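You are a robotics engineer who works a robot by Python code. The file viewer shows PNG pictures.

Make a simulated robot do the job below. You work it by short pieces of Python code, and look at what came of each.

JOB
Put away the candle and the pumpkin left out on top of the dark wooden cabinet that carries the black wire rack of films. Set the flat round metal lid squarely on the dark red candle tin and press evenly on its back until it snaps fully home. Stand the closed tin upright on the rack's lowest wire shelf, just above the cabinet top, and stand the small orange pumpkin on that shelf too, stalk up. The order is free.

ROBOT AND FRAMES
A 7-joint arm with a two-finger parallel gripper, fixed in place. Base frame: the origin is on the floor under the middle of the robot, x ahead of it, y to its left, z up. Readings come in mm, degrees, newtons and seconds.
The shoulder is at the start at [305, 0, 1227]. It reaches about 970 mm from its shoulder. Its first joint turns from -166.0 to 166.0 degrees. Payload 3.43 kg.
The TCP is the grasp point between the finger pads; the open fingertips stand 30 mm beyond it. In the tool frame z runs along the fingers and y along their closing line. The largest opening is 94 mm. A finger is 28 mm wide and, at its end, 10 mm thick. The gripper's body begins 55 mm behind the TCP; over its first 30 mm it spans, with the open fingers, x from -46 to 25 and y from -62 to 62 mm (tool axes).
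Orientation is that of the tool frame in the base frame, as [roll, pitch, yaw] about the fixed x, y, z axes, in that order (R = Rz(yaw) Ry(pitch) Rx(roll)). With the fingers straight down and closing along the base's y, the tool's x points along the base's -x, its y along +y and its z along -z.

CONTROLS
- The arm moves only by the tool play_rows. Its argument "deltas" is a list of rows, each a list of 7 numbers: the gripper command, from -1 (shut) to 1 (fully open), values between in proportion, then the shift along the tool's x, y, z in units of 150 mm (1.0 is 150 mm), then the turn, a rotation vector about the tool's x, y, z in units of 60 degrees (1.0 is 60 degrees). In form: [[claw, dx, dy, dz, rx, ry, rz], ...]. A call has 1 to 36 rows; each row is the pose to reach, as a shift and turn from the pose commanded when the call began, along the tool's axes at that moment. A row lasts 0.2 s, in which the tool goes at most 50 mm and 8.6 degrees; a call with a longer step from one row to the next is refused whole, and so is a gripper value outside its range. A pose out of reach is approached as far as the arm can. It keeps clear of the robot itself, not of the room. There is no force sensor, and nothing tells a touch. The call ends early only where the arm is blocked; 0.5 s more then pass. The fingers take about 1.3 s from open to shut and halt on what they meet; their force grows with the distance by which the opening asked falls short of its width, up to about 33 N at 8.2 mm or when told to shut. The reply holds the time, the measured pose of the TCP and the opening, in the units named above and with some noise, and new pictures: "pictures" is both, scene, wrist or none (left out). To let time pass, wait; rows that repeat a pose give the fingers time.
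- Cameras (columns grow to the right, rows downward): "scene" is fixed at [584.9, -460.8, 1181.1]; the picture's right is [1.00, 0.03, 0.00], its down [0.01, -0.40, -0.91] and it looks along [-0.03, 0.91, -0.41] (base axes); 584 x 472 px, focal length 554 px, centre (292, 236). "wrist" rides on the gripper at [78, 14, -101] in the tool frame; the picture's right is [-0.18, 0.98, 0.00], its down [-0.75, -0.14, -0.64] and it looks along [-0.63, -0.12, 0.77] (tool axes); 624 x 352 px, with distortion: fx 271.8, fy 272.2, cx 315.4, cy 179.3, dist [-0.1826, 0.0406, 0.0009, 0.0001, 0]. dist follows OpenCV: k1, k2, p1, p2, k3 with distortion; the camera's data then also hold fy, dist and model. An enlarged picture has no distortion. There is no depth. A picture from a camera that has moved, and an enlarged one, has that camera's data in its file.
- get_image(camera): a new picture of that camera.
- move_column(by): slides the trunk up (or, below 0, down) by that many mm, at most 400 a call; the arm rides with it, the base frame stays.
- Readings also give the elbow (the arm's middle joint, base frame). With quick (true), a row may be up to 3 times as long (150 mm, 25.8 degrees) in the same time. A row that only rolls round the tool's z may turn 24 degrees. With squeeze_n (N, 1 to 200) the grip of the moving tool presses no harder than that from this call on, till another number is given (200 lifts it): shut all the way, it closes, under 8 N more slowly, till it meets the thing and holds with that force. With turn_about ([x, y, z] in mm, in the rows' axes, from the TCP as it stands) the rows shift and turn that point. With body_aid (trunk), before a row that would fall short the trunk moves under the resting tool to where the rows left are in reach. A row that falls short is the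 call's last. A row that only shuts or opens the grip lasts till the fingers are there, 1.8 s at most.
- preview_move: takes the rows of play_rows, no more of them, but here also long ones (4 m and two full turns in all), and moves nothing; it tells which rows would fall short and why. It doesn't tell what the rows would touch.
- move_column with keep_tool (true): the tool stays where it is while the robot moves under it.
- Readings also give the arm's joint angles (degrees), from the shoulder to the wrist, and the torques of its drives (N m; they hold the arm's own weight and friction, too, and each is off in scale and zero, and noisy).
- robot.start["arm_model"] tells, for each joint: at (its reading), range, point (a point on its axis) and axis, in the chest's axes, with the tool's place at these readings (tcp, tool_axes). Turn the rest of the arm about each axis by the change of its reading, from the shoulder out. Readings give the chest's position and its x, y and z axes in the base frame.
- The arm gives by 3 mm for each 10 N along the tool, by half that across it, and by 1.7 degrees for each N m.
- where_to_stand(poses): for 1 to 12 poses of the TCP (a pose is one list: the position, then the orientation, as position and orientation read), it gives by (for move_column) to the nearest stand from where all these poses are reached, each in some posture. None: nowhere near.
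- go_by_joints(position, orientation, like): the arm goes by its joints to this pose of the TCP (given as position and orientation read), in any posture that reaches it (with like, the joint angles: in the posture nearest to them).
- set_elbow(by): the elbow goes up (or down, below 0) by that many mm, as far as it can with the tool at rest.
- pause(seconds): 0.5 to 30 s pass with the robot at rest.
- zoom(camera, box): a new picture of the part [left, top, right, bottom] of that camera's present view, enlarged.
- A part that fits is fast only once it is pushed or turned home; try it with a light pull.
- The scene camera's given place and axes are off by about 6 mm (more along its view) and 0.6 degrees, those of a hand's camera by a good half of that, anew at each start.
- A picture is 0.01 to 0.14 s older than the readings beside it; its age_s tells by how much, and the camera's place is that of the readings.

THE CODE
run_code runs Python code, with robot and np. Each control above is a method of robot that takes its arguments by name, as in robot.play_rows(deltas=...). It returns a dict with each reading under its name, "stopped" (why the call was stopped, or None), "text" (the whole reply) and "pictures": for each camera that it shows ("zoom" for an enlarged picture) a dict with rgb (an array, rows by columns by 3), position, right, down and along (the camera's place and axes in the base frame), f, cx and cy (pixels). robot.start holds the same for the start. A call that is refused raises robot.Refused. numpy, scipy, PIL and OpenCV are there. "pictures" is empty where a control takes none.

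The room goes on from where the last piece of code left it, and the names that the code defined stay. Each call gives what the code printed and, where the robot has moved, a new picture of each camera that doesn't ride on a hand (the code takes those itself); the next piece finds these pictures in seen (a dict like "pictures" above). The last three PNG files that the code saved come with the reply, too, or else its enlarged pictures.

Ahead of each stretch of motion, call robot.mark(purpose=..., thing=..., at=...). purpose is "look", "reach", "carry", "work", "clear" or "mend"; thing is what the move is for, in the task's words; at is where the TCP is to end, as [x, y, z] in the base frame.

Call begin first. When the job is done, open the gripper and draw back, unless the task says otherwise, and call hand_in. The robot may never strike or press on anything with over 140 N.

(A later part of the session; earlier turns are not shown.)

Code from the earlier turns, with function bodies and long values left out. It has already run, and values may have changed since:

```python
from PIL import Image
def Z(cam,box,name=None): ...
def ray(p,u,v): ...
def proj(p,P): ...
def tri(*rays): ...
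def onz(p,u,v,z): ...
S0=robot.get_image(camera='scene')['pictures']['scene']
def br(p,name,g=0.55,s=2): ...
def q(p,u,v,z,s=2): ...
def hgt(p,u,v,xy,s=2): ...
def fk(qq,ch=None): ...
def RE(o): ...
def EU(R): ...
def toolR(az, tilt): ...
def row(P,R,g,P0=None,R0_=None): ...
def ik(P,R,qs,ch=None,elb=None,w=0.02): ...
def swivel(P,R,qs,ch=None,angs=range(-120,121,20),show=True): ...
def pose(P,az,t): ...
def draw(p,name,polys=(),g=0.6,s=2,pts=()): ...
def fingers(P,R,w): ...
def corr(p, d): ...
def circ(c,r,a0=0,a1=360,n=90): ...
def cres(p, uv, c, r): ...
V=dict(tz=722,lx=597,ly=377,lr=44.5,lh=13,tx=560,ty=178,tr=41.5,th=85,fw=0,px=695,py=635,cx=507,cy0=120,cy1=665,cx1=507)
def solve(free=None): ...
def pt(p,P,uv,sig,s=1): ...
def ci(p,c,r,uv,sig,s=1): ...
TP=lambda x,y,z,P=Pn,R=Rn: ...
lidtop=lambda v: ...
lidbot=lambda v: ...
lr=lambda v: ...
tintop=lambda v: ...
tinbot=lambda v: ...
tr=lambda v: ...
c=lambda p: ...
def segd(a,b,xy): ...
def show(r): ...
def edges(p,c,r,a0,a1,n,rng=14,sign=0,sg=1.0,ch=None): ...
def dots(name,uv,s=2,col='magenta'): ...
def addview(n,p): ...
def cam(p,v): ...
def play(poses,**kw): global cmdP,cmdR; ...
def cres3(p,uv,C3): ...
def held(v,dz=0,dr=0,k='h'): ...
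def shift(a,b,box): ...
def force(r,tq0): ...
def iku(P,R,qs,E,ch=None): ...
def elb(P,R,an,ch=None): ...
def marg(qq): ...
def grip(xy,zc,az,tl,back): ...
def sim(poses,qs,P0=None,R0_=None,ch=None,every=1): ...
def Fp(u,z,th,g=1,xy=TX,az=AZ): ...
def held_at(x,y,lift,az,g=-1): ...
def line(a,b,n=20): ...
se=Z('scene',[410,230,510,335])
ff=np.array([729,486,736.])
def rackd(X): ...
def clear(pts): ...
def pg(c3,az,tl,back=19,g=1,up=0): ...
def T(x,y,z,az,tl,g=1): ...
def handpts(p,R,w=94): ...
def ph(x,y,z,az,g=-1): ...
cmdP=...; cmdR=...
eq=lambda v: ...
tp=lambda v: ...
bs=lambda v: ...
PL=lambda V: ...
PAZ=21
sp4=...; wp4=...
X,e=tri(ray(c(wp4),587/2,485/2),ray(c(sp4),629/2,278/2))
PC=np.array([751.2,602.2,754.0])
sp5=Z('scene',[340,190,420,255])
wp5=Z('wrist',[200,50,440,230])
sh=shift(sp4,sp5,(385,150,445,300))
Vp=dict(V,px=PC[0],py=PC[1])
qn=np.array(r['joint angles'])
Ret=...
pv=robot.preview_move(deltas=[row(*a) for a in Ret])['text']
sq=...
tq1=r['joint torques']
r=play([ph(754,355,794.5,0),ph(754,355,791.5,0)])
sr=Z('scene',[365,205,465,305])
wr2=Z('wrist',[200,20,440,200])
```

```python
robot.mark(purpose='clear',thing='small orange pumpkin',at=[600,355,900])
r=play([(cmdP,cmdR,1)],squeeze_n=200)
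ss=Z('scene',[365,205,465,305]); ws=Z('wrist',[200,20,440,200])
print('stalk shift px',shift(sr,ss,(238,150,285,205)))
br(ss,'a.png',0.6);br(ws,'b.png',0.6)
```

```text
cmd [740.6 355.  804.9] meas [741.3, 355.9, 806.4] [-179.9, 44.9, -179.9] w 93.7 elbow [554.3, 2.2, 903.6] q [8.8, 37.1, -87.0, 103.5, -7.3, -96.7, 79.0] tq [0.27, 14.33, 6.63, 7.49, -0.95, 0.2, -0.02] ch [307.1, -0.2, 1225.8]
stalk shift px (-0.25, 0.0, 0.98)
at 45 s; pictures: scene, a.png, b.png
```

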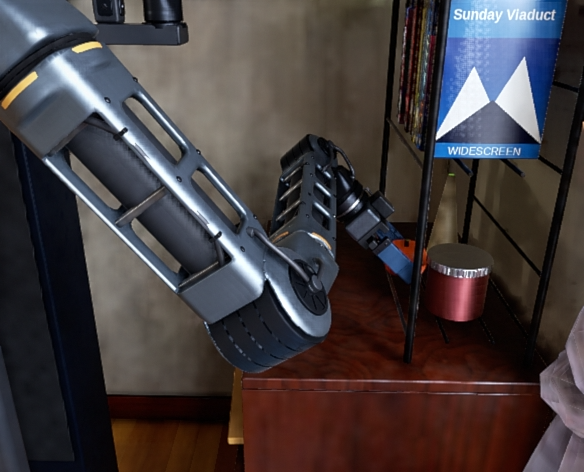

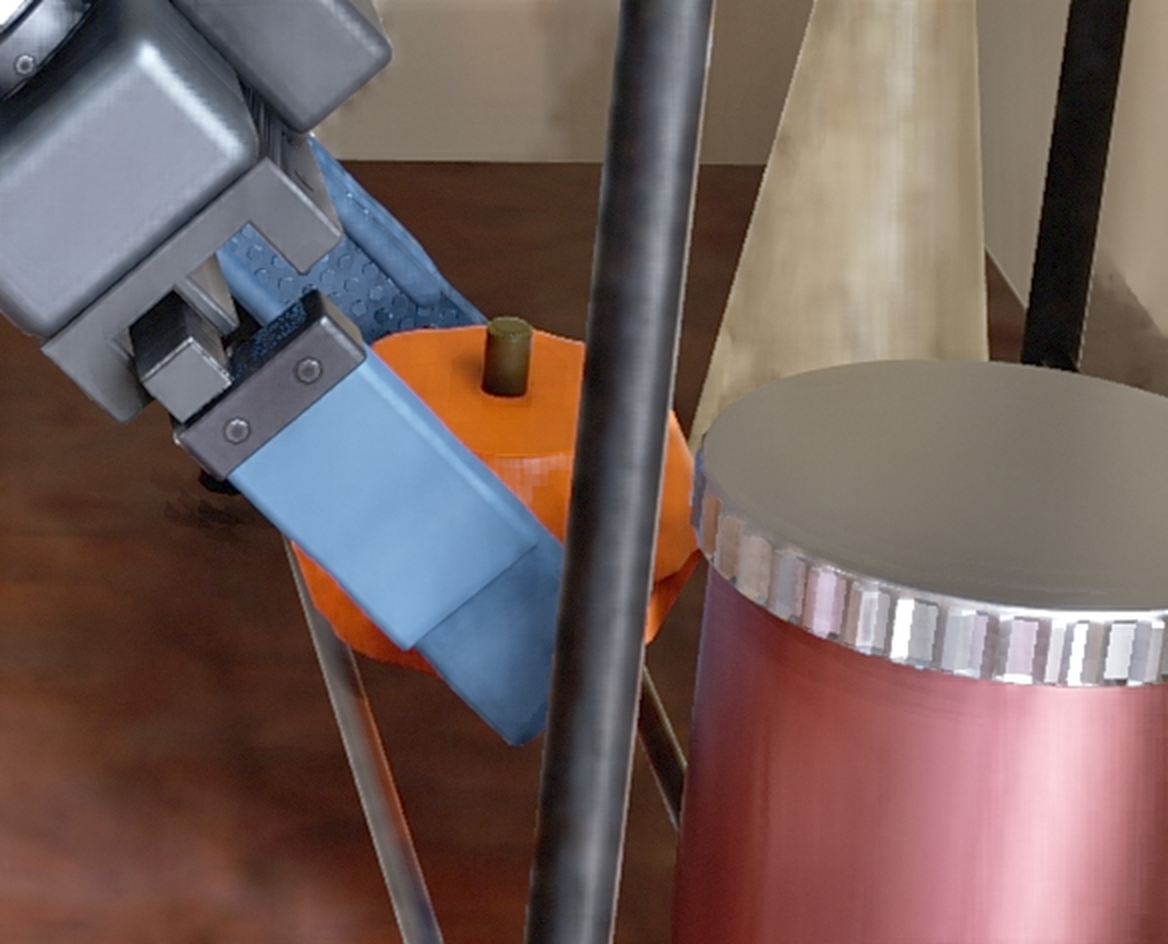

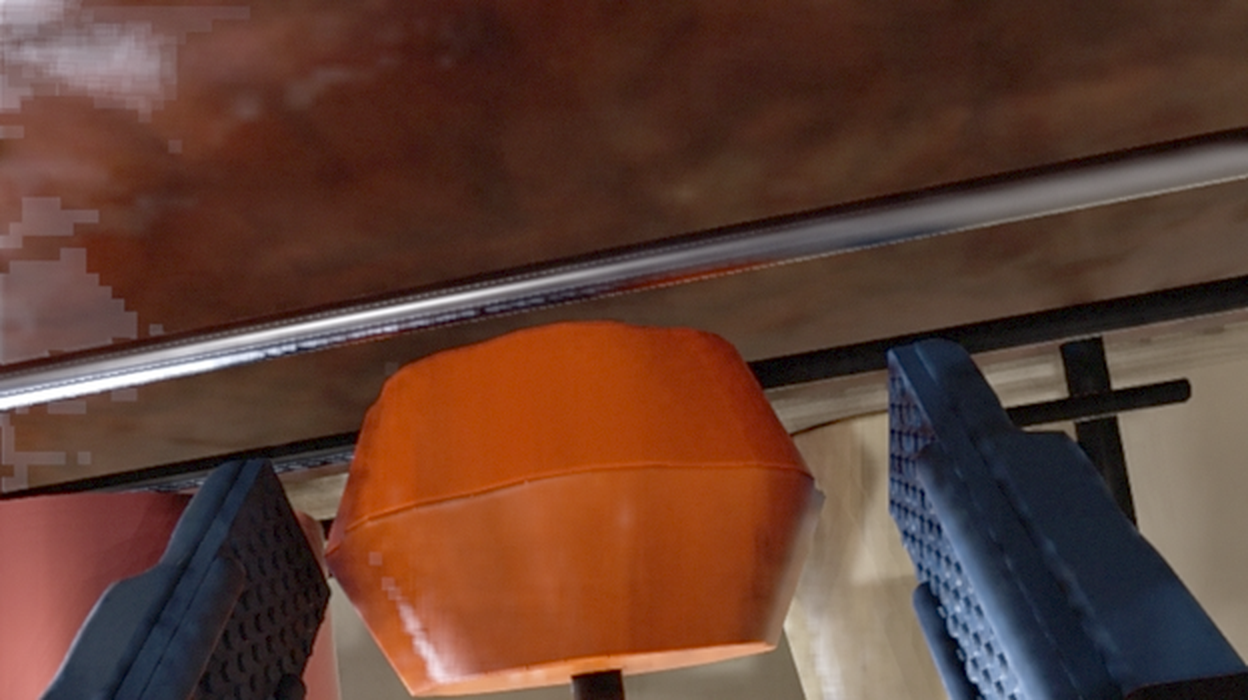

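```python
Out=[T(730,355,816,0,45),T(706,355,838,0,45),T(674,355,857,2,45),T(640,355,867,5,45),T(620,355,870,7,45)]
qn=np.array(r['joint angles']); sim(Out,qn,every=4)
pv=robot.preview_move(deltas=[row(*a) for a in Out])['text']; print(pv)
if pv.startswith('every'):
    robot.mark(purpose='clear',thing='small orange pumpkin',at=[620,355,870])
    r=play(Out)
    st=Z('scene',[365,205,465,305]); print('stalk shift',shift(ss,st,(238,150,285,205)))
    sf=Z('scene',[360,160,560,370]); wfin=Z('wrist',[130,0,470,200])
    sl=Z('scene',[410,230,510,335]); print('lid shift',shift(se,sl,(240,150,420,230)))
    br(sf,'a.png',0.65);br(wfin,'b.png',0.6)
    Sf=robot.get_image(camera='scene')['pictures']['scene']
    Image.fromarray(np.hstack([S0['rgb'][:,330:],Sf['rgb'][:,330:]])).resize((1016,944),Image.LANCZOS).save('c.png')
```

```text
0 [730. 355. 816.] step 15 0.0 q [  9.  37. -87. 105.  -8. -99.  79.] m 16 e 0.0 E [551.   2. 906.] [154.  90.]
4 [620. 355. 870.] step 20 2.0 q [   9.   35.  -94.  123.  -10. -112.   77.] m 3 e 0.0 E [537.   4. 896.] [159. 162.]
every row is in reach
cmd [620. 355. 870.] meas [618.7, 353.9, 871.1] [179.8, 44.8, -173.3] w 93.7 elbow [536.1, 5.4, 893.6] q [8.8, 35.0, -93.8, 123.5, -10.1, -112.4, 77.1] tq [0.51, 10.68, 5.56, 7.13, -0.89, 0.28, 0.05] ch [305.3, 1.2, 1225.8]
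stalk shift (0.0, 0.0, 0.98)
lid shift (0.0, 0.0, 0.95)
at 46 s; pictures: scene, a.png, b.png, c.png
```

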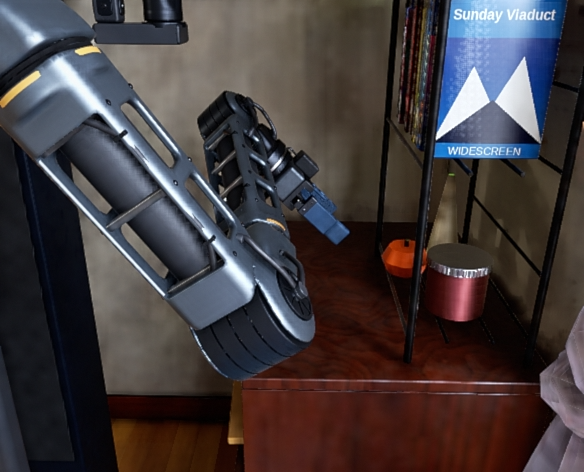

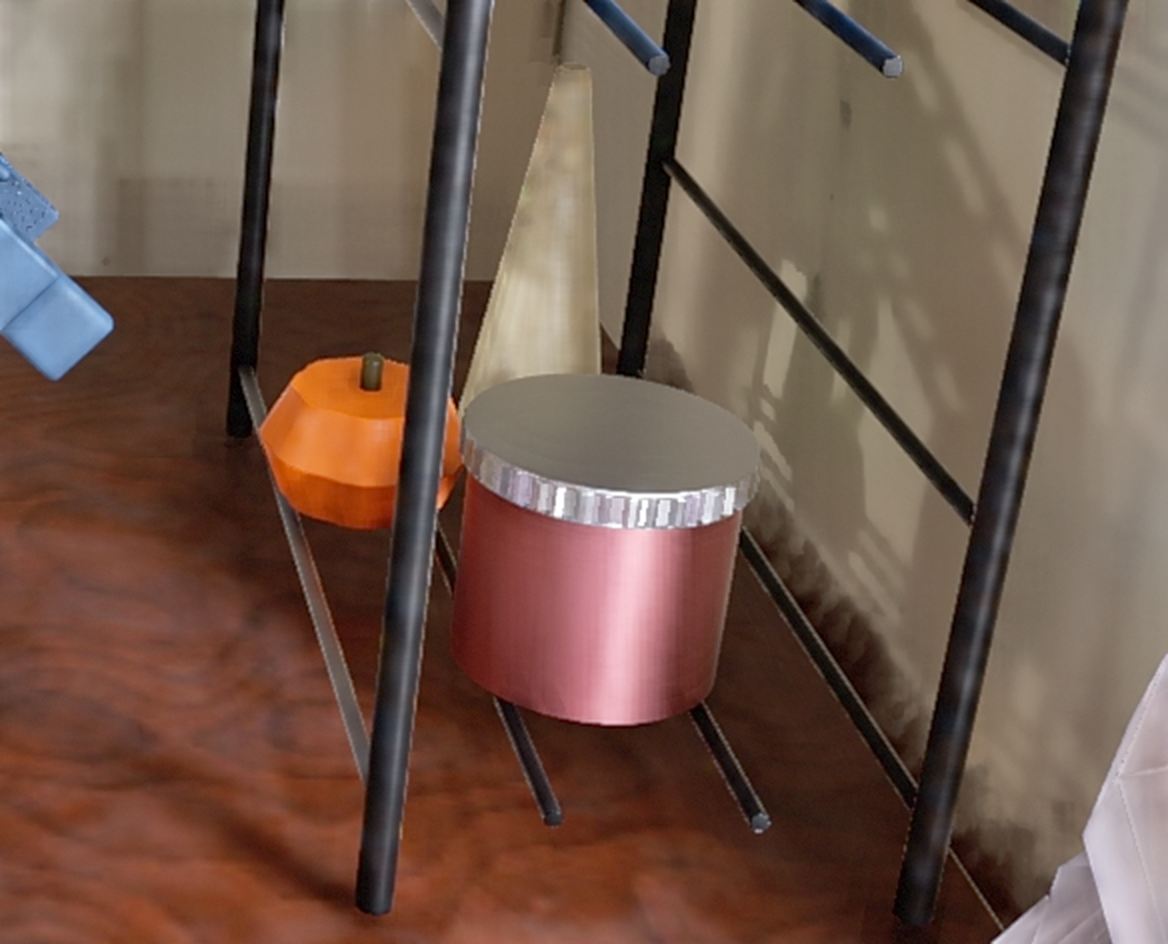

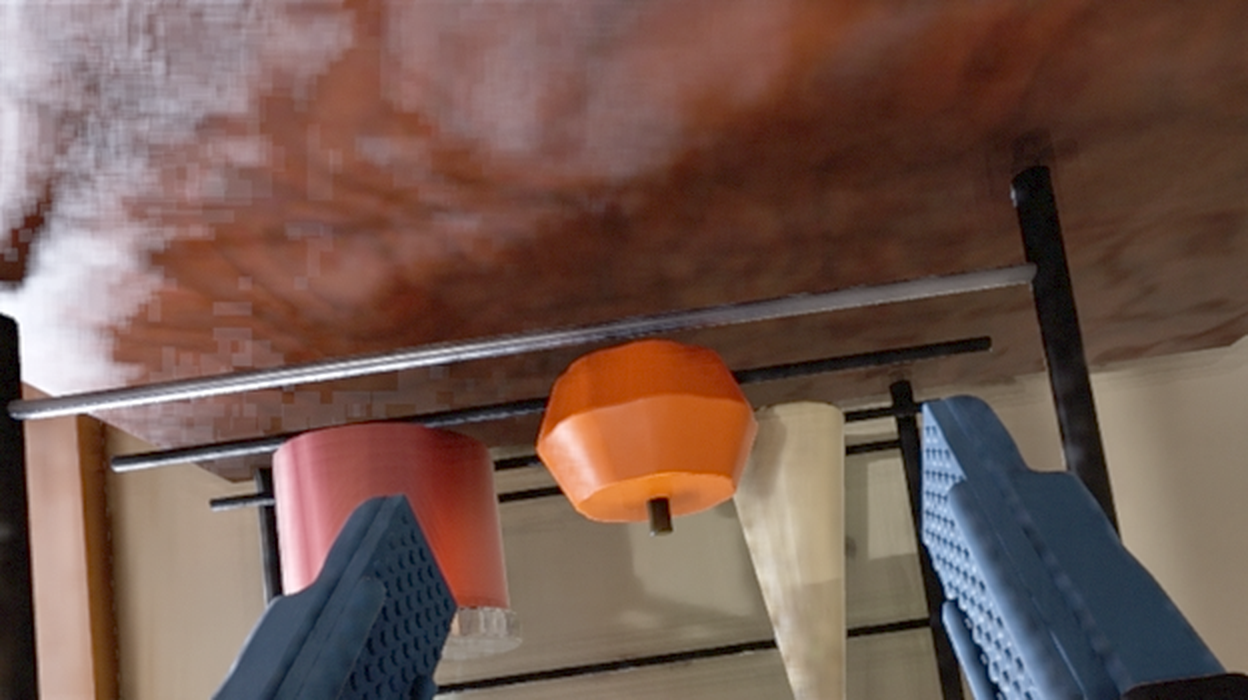

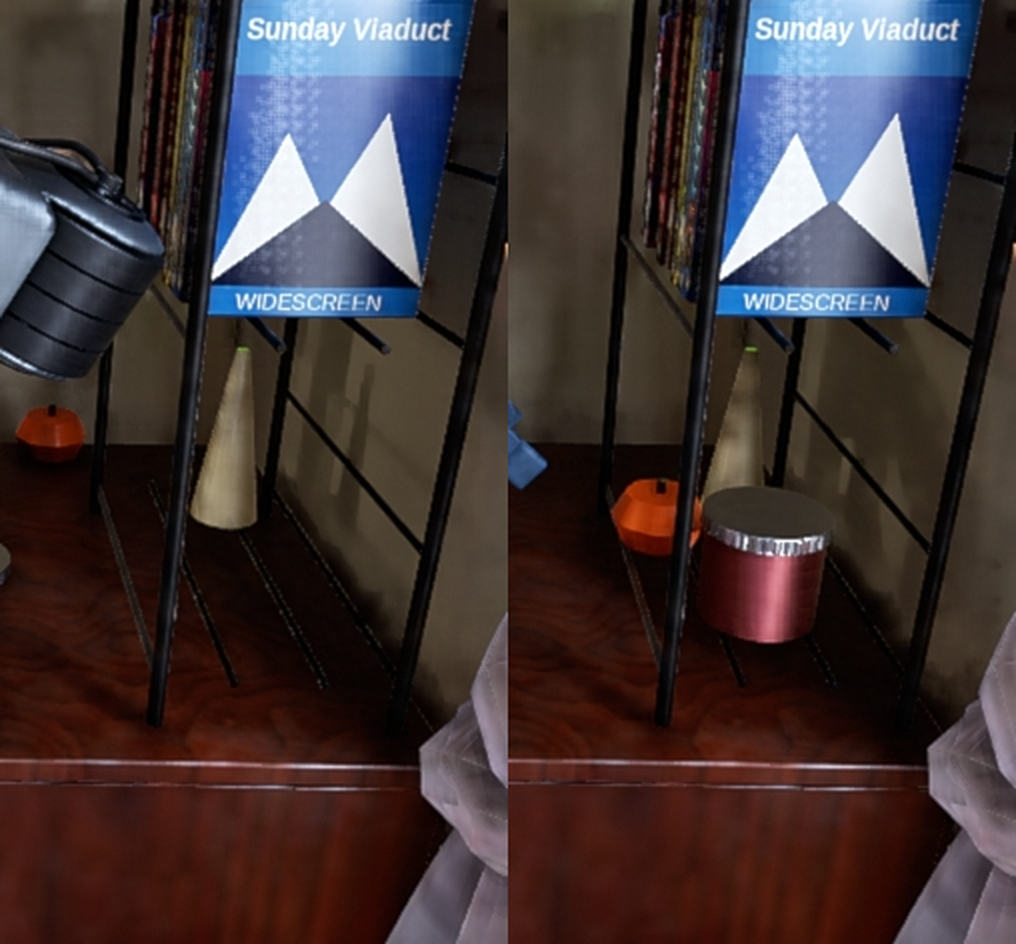

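Request:
hand_in()

```text
Handed in.
```

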